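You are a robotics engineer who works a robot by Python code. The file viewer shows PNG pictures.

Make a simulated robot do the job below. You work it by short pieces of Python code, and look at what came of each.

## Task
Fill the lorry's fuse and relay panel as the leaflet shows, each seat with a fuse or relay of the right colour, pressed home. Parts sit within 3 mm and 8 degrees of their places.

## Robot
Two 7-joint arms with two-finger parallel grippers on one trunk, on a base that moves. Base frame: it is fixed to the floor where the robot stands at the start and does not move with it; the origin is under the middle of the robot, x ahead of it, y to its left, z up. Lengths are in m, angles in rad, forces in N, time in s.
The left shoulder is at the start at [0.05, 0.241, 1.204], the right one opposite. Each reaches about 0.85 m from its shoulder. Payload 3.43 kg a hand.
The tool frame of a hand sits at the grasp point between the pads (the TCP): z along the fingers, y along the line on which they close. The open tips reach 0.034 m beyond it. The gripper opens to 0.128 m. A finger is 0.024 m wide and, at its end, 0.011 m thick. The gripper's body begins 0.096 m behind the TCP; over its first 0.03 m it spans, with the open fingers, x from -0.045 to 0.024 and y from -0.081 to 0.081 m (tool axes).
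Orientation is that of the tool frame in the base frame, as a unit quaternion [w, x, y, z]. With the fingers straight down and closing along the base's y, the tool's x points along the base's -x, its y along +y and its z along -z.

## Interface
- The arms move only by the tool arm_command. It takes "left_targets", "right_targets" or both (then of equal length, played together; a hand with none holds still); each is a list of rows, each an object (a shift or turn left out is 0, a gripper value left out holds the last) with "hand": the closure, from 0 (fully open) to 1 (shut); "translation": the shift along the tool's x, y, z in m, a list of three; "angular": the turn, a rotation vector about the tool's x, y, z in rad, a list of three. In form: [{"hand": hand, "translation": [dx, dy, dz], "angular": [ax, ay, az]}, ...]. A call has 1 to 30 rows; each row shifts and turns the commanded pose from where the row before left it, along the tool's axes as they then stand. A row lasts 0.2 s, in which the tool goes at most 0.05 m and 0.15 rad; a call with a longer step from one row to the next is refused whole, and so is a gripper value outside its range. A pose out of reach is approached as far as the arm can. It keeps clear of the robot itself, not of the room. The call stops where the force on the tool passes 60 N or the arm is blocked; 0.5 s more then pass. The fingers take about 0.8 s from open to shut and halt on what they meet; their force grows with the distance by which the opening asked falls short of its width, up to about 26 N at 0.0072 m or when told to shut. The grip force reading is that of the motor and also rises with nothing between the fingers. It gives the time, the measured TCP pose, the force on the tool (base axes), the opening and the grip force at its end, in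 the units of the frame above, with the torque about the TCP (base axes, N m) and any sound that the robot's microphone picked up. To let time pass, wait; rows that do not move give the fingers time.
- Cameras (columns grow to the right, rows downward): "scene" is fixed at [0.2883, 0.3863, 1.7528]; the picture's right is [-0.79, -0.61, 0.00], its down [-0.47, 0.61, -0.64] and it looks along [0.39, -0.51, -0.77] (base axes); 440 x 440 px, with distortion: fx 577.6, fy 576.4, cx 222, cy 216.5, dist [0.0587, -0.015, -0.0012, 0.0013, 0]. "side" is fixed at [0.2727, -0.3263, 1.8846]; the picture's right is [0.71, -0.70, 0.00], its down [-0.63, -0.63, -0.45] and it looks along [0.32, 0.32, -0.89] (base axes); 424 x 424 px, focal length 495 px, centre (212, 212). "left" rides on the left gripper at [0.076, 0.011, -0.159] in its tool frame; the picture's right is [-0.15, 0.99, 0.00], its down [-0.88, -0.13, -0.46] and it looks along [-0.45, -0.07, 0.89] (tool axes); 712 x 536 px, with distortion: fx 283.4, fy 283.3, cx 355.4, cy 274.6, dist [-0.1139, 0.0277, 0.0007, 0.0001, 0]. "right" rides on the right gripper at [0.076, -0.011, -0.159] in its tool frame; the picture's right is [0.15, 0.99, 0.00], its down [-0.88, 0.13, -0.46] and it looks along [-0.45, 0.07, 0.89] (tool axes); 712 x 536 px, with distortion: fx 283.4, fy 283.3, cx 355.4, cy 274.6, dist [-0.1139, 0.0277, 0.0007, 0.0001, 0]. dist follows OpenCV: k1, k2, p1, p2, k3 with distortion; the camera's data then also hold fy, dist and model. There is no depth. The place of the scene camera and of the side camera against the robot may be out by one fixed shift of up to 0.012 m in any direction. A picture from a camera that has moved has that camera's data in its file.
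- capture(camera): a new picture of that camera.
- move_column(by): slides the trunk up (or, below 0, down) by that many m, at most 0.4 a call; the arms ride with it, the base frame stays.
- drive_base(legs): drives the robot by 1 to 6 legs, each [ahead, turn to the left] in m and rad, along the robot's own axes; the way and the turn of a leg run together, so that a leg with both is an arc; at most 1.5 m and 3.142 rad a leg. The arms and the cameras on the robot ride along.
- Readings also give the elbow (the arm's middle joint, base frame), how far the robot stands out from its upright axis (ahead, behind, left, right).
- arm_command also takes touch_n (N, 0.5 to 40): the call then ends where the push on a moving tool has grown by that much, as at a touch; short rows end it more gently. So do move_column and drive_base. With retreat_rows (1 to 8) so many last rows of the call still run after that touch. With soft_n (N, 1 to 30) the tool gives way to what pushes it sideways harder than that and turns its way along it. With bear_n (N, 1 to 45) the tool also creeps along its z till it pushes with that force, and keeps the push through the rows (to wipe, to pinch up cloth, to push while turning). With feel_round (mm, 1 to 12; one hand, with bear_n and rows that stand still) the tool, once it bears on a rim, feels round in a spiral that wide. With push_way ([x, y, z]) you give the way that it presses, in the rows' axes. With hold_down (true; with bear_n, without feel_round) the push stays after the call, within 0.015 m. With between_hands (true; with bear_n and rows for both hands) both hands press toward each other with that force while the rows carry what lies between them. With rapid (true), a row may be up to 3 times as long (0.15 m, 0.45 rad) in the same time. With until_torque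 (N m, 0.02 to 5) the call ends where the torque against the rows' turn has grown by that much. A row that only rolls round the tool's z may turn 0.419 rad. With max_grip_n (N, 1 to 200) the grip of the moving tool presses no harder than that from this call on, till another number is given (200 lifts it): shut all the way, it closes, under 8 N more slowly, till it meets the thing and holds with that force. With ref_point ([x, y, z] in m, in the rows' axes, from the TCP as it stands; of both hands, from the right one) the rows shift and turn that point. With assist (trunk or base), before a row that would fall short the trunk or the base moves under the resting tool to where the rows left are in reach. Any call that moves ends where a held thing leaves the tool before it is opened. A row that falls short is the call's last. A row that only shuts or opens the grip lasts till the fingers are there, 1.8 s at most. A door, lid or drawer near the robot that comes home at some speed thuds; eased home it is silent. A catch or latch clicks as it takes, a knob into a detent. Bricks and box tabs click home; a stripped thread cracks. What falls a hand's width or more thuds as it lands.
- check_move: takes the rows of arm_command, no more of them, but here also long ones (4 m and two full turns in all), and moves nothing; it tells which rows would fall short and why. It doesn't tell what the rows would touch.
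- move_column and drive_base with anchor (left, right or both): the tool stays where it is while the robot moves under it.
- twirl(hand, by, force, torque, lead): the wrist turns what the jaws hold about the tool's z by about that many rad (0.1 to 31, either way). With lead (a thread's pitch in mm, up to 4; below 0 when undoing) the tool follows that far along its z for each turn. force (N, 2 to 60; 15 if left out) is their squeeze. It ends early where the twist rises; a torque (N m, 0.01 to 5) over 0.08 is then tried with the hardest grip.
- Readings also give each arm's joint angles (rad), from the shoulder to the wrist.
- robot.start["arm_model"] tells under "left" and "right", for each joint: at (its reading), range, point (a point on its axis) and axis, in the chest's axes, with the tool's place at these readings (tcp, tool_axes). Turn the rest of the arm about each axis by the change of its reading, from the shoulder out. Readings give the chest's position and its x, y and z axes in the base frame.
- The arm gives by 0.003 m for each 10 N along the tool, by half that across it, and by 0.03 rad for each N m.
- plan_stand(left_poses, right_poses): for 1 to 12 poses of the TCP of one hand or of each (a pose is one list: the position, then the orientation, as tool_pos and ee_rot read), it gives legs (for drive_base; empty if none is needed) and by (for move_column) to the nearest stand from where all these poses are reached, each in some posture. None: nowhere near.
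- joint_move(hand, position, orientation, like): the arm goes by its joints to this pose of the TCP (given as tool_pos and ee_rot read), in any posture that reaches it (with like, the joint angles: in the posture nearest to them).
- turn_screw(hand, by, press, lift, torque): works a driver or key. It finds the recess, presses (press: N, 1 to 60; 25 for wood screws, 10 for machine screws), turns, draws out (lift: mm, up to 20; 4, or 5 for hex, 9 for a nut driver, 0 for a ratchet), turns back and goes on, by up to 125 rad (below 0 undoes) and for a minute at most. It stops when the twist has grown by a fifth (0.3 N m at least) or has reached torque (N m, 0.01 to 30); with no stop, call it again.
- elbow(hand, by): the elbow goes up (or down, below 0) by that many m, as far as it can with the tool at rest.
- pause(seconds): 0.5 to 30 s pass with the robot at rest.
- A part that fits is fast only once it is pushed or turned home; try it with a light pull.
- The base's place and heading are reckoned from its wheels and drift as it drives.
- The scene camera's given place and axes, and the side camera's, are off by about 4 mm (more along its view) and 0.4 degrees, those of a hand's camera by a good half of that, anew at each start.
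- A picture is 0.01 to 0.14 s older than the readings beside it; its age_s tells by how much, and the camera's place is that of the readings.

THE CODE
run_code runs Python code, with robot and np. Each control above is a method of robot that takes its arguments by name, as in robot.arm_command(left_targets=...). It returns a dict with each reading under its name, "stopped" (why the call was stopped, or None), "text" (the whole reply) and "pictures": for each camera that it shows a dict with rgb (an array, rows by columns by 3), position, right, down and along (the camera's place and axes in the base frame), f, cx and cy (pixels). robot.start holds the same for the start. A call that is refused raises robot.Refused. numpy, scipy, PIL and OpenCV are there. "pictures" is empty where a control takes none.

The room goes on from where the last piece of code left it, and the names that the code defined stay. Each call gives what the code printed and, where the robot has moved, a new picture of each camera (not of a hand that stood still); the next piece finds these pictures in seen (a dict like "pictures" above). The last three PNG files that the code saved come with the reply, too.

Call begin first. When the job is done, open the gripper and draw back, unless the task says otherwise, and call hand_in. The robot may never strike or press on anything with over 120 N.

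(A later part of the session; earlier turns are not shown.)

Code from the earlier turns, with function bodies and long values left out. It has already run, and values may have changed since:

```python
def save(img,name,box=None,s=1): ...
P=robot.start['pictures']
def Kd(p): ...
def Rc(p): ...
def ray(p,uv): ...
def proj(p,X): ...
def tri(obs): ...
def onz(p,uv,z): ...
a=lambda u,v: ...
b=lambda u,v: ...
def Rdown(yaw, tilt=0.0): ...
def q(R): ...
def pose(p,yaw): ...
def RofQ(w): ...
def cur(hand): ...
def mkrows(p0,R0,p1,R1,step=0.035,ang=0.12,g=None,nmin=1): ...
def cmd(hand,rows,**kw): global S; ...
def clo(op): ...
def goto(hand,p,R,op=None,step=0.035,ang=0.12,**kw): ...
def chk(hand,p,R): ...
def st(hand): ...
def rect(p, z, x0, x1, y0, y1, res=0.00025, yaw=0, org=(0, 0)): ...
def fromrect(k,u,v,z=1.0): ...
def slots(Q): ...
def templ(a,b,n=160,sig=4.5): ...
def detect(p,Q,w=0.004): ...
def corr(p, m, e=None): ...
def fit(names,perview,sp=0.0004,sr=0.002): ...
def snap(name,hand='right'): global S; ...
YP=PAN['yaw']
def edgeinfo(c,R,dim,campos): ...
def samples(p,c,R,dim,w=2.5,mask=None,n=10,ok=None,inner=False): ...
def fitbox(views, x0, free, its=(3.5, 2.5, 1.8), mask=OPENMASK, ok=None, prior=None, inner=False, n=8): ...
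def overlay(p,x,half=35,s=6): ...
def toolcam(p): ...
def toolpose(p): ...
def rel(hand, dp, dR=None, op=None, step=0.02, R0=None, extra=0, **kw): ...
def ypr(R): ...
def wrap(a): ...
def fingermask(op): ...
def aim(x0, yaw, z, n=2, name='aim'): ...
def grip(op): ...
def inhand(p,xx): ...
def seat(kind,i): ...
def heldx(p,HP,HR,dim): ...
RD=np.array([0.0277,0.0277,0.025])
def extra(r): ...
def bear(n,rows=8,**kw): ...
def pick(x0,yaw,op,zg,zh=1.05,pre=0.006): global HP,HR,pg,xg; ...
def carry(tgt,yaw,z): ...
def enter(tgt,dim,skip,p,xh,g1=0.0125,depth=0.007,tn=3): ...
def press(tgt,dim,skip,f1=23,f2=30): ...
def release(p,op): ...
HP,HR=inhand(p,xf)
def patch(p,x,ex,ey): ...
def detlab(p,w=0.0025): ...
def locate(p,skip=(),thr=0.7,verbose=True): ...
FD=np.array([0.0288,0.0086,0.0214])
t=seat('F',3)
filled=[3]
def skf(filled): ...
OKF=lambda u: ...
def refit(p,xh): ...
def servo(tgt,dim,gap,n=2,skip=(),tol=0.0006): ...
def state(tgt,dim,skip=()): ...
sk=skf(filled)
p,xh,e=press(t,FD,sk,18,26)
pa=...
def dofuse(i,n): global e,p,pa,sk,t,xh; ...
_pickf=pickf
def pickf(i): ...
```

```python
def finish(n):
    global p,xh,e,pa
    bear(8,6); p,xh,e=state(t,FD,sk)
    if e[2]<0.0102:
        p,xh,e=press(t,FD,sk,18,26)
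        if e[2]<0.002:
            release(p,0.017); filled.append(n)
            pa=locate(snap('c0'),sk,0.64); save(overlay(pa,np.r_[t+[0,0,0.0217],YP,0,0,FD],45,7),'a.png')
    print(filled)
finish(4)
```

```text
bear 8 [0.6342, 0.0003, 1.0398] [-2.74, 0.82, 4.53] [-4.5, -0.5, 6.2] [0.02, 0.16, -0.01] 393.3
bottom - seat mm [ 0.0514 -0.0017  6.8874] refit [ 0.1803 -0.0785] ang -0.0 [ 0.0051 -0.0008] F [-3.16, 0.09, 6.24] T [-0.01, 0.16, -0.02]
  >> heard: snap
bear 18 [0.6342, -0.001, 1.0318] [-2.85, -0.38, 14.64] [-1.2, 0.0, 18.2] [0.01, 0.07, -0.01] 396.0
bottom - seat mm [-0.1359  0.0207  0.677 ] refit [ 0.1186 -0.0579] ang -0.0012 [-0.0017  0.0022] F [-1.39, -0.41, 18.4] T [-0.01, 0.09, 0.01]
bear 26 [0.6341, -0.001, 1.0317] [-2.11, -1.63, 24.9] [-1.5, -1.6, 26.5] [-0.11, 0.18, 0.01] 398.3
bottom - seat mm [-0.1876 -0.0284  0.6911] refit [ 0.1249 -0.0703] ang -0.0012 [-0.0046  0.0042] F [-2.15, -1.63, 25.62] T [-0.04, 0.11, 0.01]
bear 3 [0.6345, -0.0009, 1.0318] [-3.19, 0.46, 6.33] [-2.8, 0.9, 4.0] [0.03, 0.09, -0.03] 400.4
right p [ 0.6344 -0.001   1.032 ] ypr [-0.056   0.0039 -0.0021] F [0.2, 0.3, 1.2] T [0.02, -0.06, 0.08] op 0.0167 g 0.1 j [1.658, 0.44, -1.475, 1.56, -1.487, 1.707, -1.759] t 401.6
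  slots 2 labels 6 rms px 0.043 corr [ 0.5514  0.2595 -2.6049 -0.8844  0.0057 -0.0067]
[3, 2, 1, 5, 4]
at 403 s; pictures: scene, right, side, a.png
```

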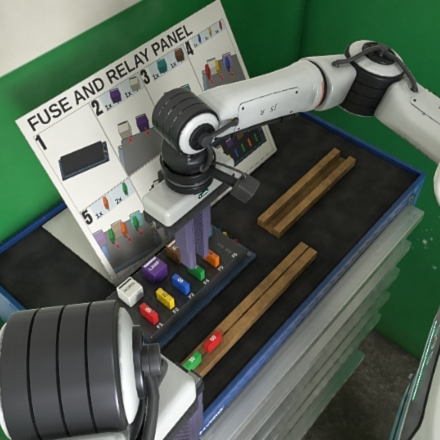

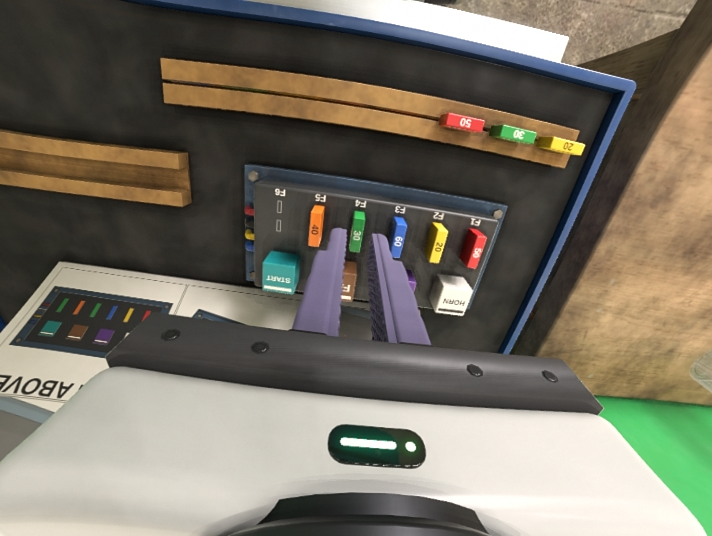

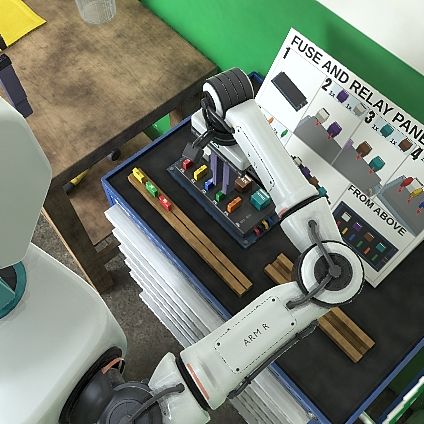

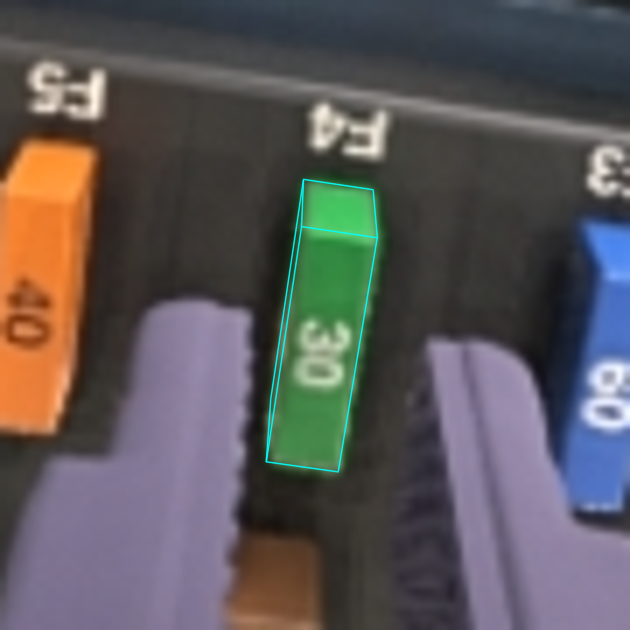

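```python
goto('left',(0.40,0.42,1.25),Rdown(0)); st('left')
dofuse(6,6)
```

```text
left p [0.3997 0.4201 1.2533] ypr [ 0.002 -0.     0.004] F [0.2, -0.8, 0.0] T [-0.02, 0.01, -0.02] op 0.128 g 0.1 j [2.824, 1.087, -2.166, 1.752, -0.949, 2.021, -2.697] t 404.9
part [ 0.5449  0.1181  0.997  -1.6294] 0.12 85 err mm [ 0.7925 -1.0919 -0.7353] mrad [ 0.5752 -4.3721 -4.2594]
part [ 0.5456  0.1189  0.997  -1.6257] 0.21 85 err mm [-0.6351 -0.5116  0.7641] mrad [-3.842   1.6934  1.9235]
part [ 0.5462  0.117   0.997  -1.6228] 0.18 85 err mm [ 0.2936 -0.4759 -0.2063] mrad [-0.0077 -1.9393  3.9826]
part [ 0.545   0.116   0.997  -1.6192] 0.27 85 err mm [-0.3961  0.2638  1.3248] mrad [ 0.8443 -1.4267  5.071 ]
part [ 0.5467  0.1172  0.997  -1.6101] 0.21 85 err mm [-0.3019  0.285  -0.0366] mrad [ 1.4713  0.6082 -4.6597]
right p [0.546  0.1162 1.0157] ypr [-1.6245 -0.0015 -0.0014] F [-0.4, -0.8, -0.6] T [0.04, -0.02, 0.01] op 0.0079 g 25.8 j [1.719, 0.117, -1.583, 1.552, -1.422, 1.58, 0.112] t 416.5
in hand [0.0005 0.0002 0.0187] [-0.019   0.0014  0.0007] 0.23054979457730718 83
[-0.2, 1.0, 0.4]
HR [0.     0.0014 0.    ] [-0.019   0.0014  0.0007]
  slots 0 labels 6 rms px 0.043 corr [-0.0812 -0.1863 -1.4782  0.7812 -0.065  -0.9533]
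  refit mm [-0.2546 -0.1797] 0.24 51
err mm [ 0.9612  0.9612 -0.5797] mrad [ -4.1038 -11.632    1.3266]
  slots 0 labels 6 rms px 0.058 corr [-0.0309  0.0754 -0.5203 -0.6928 -0.1233 -0.9101]
  refit mm [-0.1976 -0.1907] 0.18 49
err mm [-0.8543 -0.3708 -0.3302] mrad [-3.5325  1.4852  1.3134]
  slots 0 labels 6 rms px 0.037 corr [-0.2611 -0.0895 -0.988   0.2119 -0.5802 -0.7176]
  refit mm [-0.2051 -0.154 ] 0.17 51
err mm [ 0.6105 -0.4367 -0.4623] mrad [3.3612 9.1832 1.0602]
bottom - seat mm [ 0.0515 -0.0911 14.6   ] refit [-0.0688 -0.1449] ang -0.001 [-0.0071 -0.0034] F [-0.04, 0.15, -0.2] T [0.02, 0.01, -0.02]
STOPPED: stopped in row 6 (right hand): the force on the tool changed by as much as was asked; the commanded pose now lies on the row's line, as far along as the tool got
[0.3, -0.3, -1.0]
bottom - seat mm [-0.2024  0.0379 10.8295] refit [-0.044  -0.1193] ang -0.0012 [-0.0068 -0.0033] F [-0.28, 0.3, -0.17] T [-0.02, 0.0, 0.01]
  >> heard: snap
bear 18 [0.6303, -0.0678, 1.0325] [-2.31, -0.07, 11.92] [-2.1, -1.1, 19.4] [-0.05, 0.18, -0.03] 431.2
bottom - seat mm [-0.197   0.0485  0.7828] refit [ 0.0849 -0.0787] ang -0.002 [-0.0093  0.0014] F [-2.05, -0.94, 18.75] T [-0.04, 0.21, 0.0]
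bear 26 [0.6303, -0.0678, 1.0324] [-2.33, -1.67, 24.93] [-2.7, -1.1, 25.7] [-0.04, 0.26, 0.0] 433.5
bottom - seat mm [-0.2174  0.065   0.7517] refit [ 0.0612 -0.0699] ang -0.0023 [-0.011   0.0017] F [-2.32, -1.94, 25.58] T [-0.08, 0.27, 0.0]
bear 3 [0.6306, -0.0678, 1.0324] [-1.77, 1.33, 5.94] [-2.5, 2.3, 2.8] [0.03, 0.11, 0.0] 435.6
right p [ 0.6306 -0.0697  1.0304] ypr [-0.06   -0.006   0.0002] F [0.2, 0.0, 0.3] T [-0.03, 0.02, 0.0] op 0.0169 g 0.1 j [1.658, 0.658, -1.478, 1.73, -1.484, 1.702, -1.808] t 436.4
  slots 0 labels 6 rms px 0.04 corr [ 0.6337  0.236  -0.571  -2.1943  0.0418  0.2898]
filled [3, 2, 1, 5, 4, 6]
at 438 s; pictures: scene, right, left, side, a.png
```

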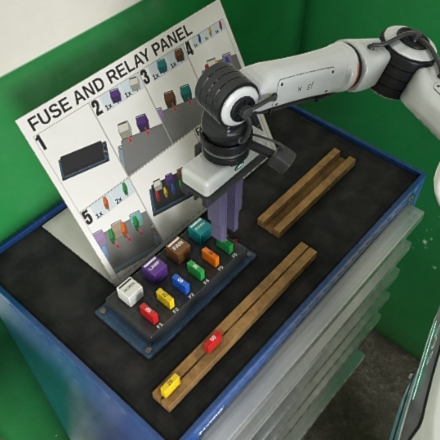

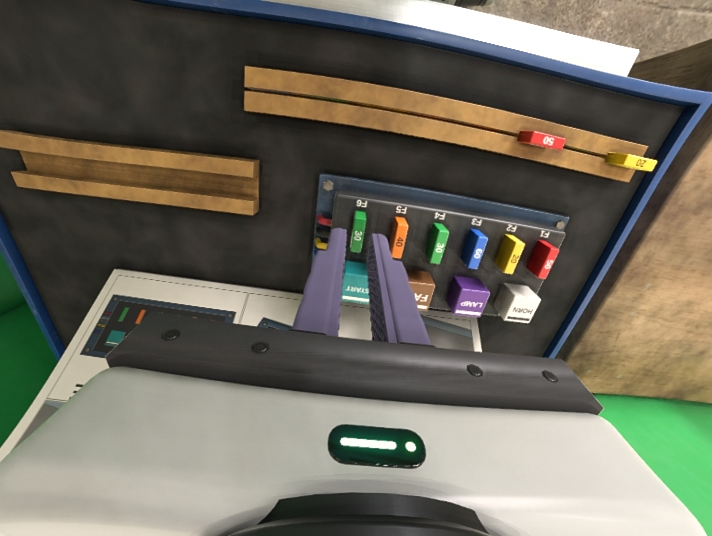

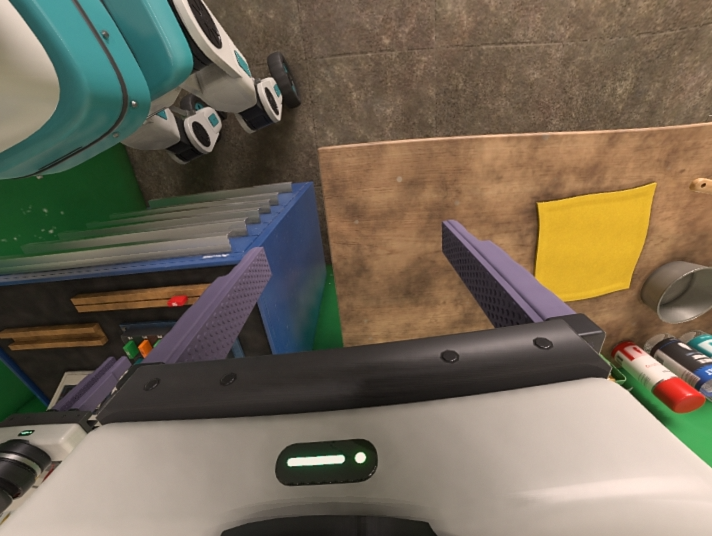

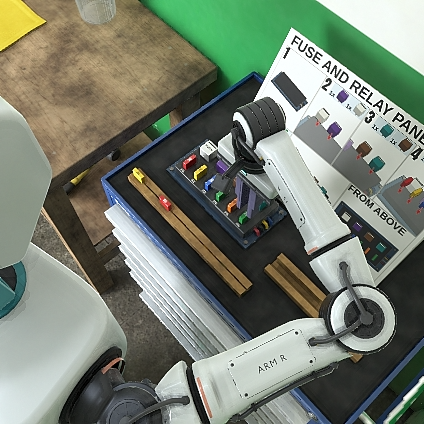

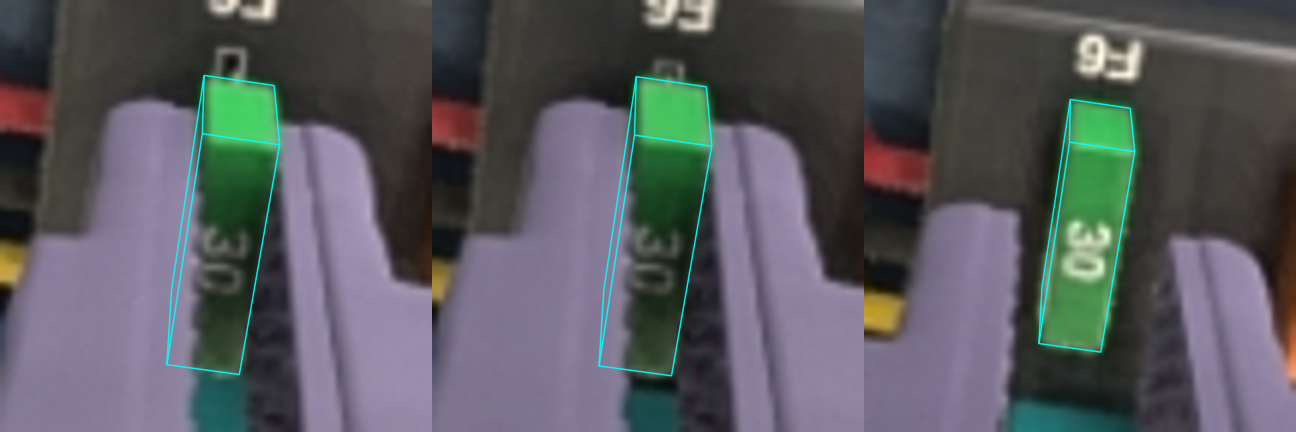

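```python
rel('right',[0,0,0.03])
sk=list(range(28)); fin=[]
for pp,tl in [((0.67,-0.03,1.10),0),((0.675,0.07,1.10),0),((0.62,0.02,1.10),0.35),((0.62,0.02,1.085),0.6)]:
    goto('right',pp,Rdown(YP,tl),op=0.128); fin.append(locate(snap('z'),sk,0.64))
for kind,n,dim,ht in [('R',4,RD,0.0253),('F',6,FD,0.0216)]:
    for i in range(1,n+1):
        s=seat(kind,i); xs,e,k=fitbox(fin,np.r_[s+[0,0,ht],YP,0,0,dim],[0,1,2,3],its=(1.6,1.4,1.2),n=10)
        print(kind,i,'dx dy gap mm',(xs[:3]-s-[0,0,ht])*1000,'deg',round(np.degrees(xs[3]-YP),1),round(e,2),k)
save(fin[3]['rgb'][::-1,::-1],'a.png',box=(200,270,520,450),s=4)
save(fin[0]['rgb'][::-1,::-1],'b.png',box=(130,250,450,420),s=4)
```

```text
slots 0 labels 6 rms px 0.038 corr [ 0.232   0.2121 -1.0743 -0.7479  0.7392 -0.2007]
  slots 0 labels 6 rms px 0.037 corr [-0.3727 -0.0162 -0.01   -0.0162 -0.3728 -0.1368]
  slots 0 labels 6 rms px 0.043 corr [ 0.5973  0.2996 -0.2078 -1.3298  0.3311  0.4838]
  slots 0 labels 6 rms px 0.045 corr [ 1.4694  0.1824 -1.261  -0.8578  0.8199 -0.4698]
R 1 dx dy gap mm [-0.0333  0.0402  0.299 ] deg -0.0 0.19 177
R 2 dx dy gap mm [ 0.4533  0.3033 -0.6249] deg 1.3 0.3 217
R 3 dx dy gap mm [ 0.1642  0.0245 -0.6256] deg 0.6 0.3 206
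R 4 dx dy gap mm [0.1032 0.0903 0.1629] deg -1.3 0.2 181
F 1 dx dy gap mm [-0.391   0.1604 -0.1605] deg 0.4 0.2 240
F 2 dx dy gap mm [-0.4562  0.3241 -0.0212] deg 0.4 0.19 239
F 3 dx dy gap mm [ 0.0714  0.2162 -0.0332] deg 0.4 0.2 235
F 4 dx dy gap mm [0.1011 0.2552 0.1591] deg 0.7 0.2 240
F 5 dx dy gap mm [0.0525 0.2375 0.1393] deg -0.3 0.1 240
F 6 dx dy gap mm [0.0067 0.1632 0.2432] deg -0.7 0.1 240
at 445 s; pictures: scene, right, side, a.png, b.png
```

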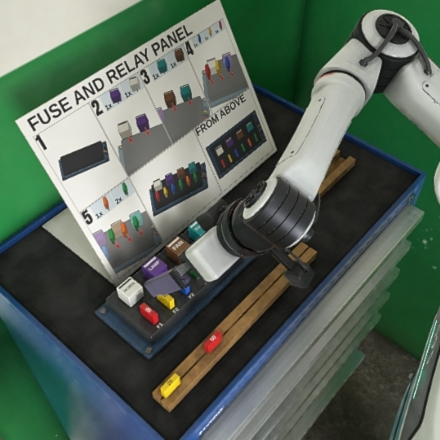

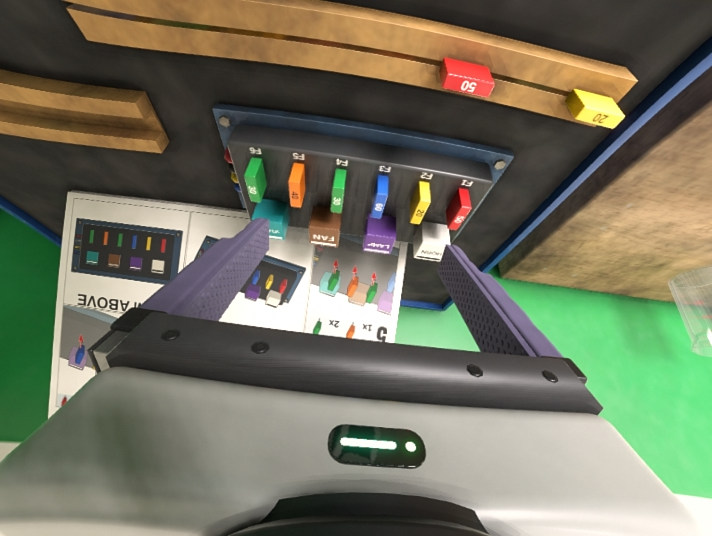

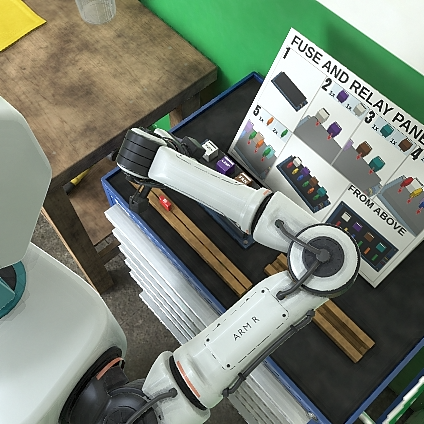

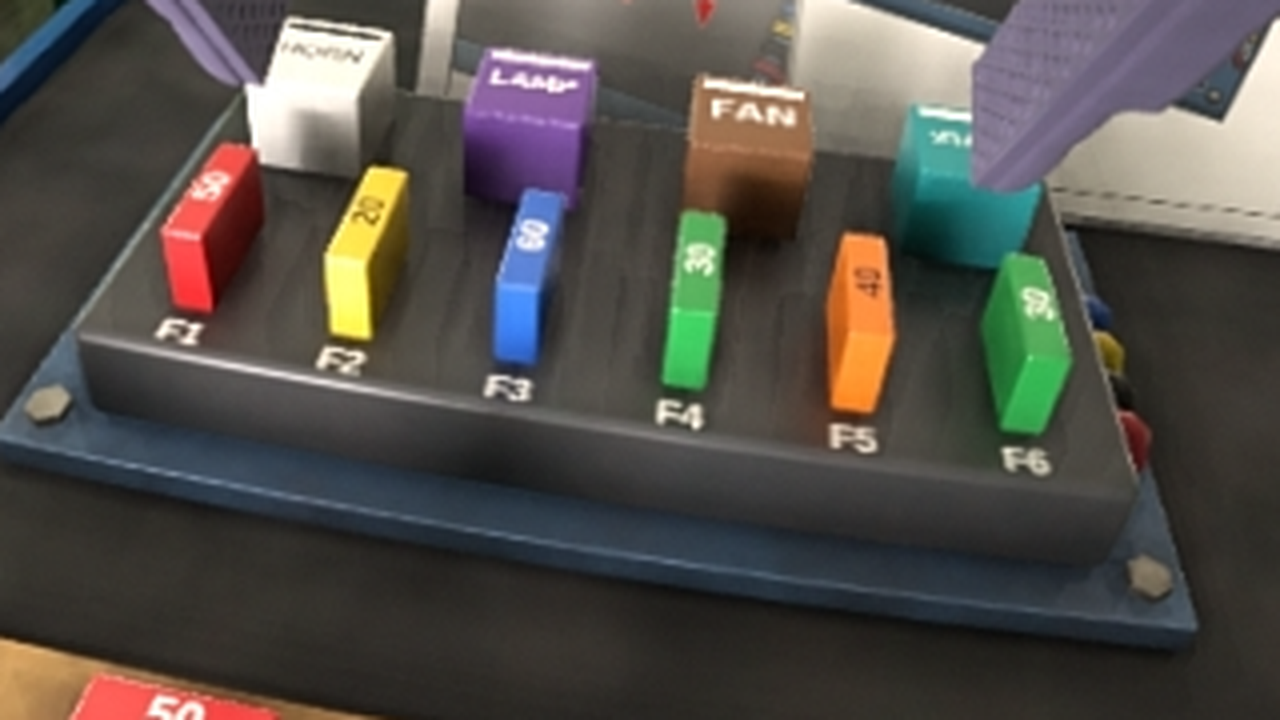

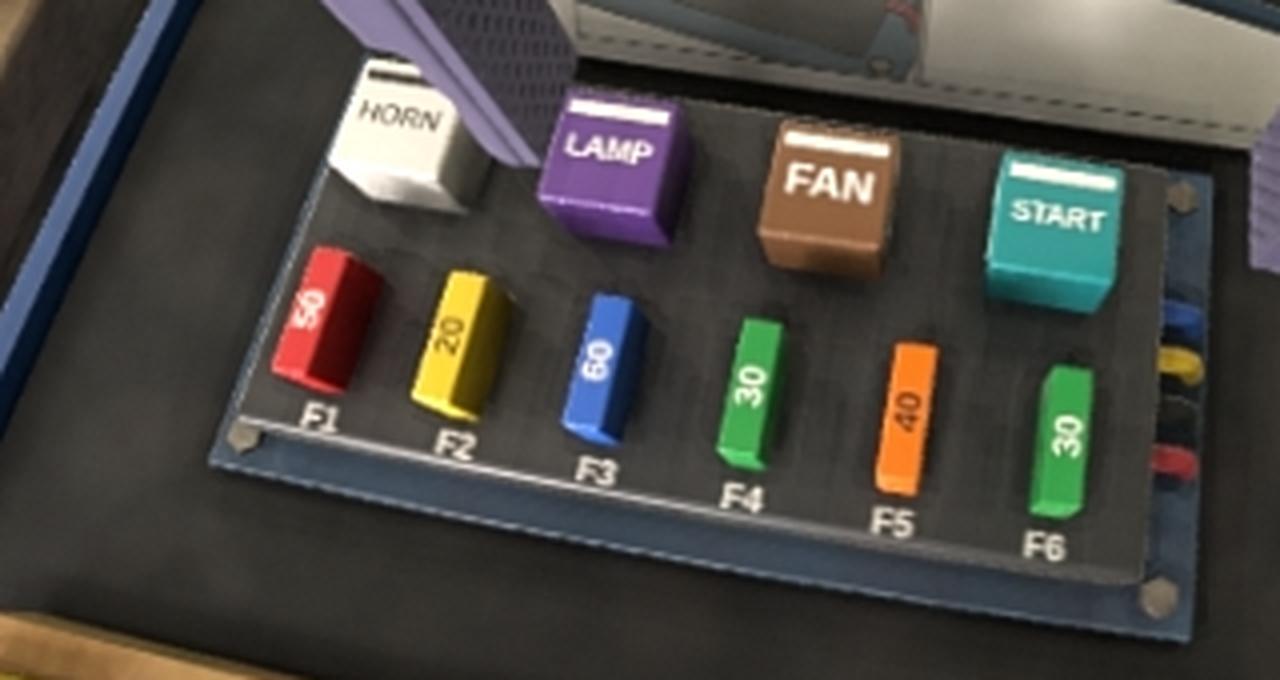

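```python
goto('right',(0.59,-0.02,1.18),Rdown(YP,0.2))
goto('right',(0.50,-0.28,1.22),Rdown(0),op=0.128); st('right')
S=robot.pause(seconds=2); extra(S)
c=robot.capture(camera='scene')['pictures']['scene']
save(np.hstack([P['scene']['rgb'],c['rgb']]),'a.png',s=1.7)
```

```text
right p [ 0.5015 -0.2798  1.2193] ypr [-0.004  0.     0.004] F [0.3, -0.8, -0.3] T [0.04, 0.03, -0.03] op 0.1281 g 0.0 j [2.793, 1.215, -2.068, 1.977, -0.922, 2.012, -2.135] t 448.4
at 450 s; pictures: scene, right, side, a.png
```

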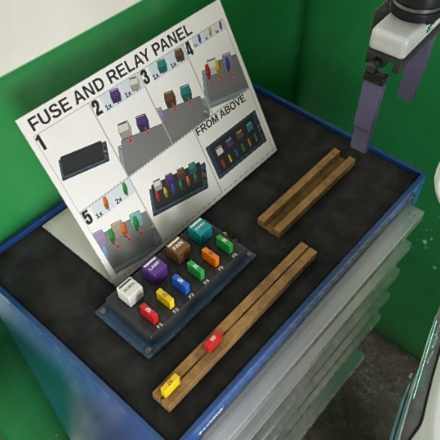

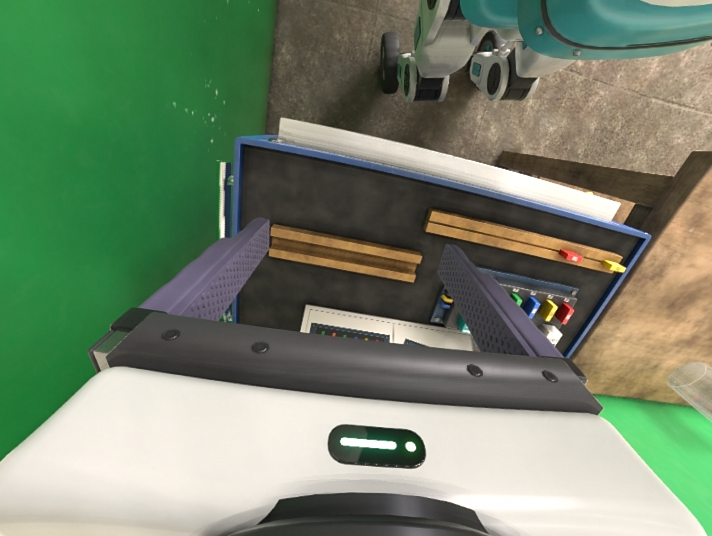

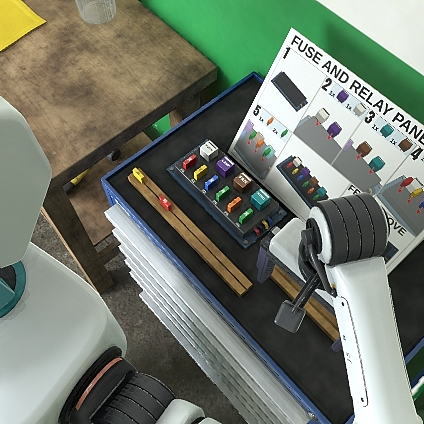

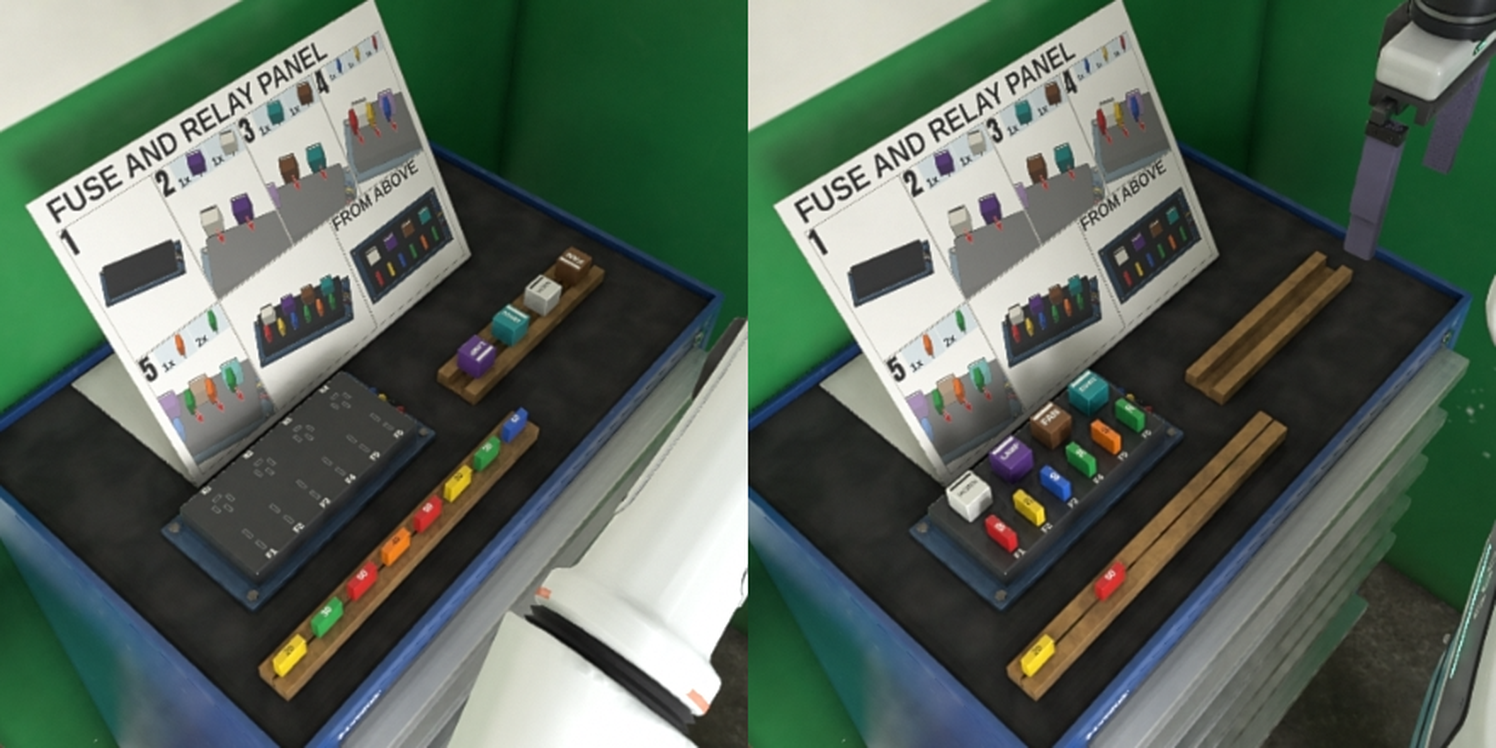

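Request:
hand_in()

```text
Handed in.
```

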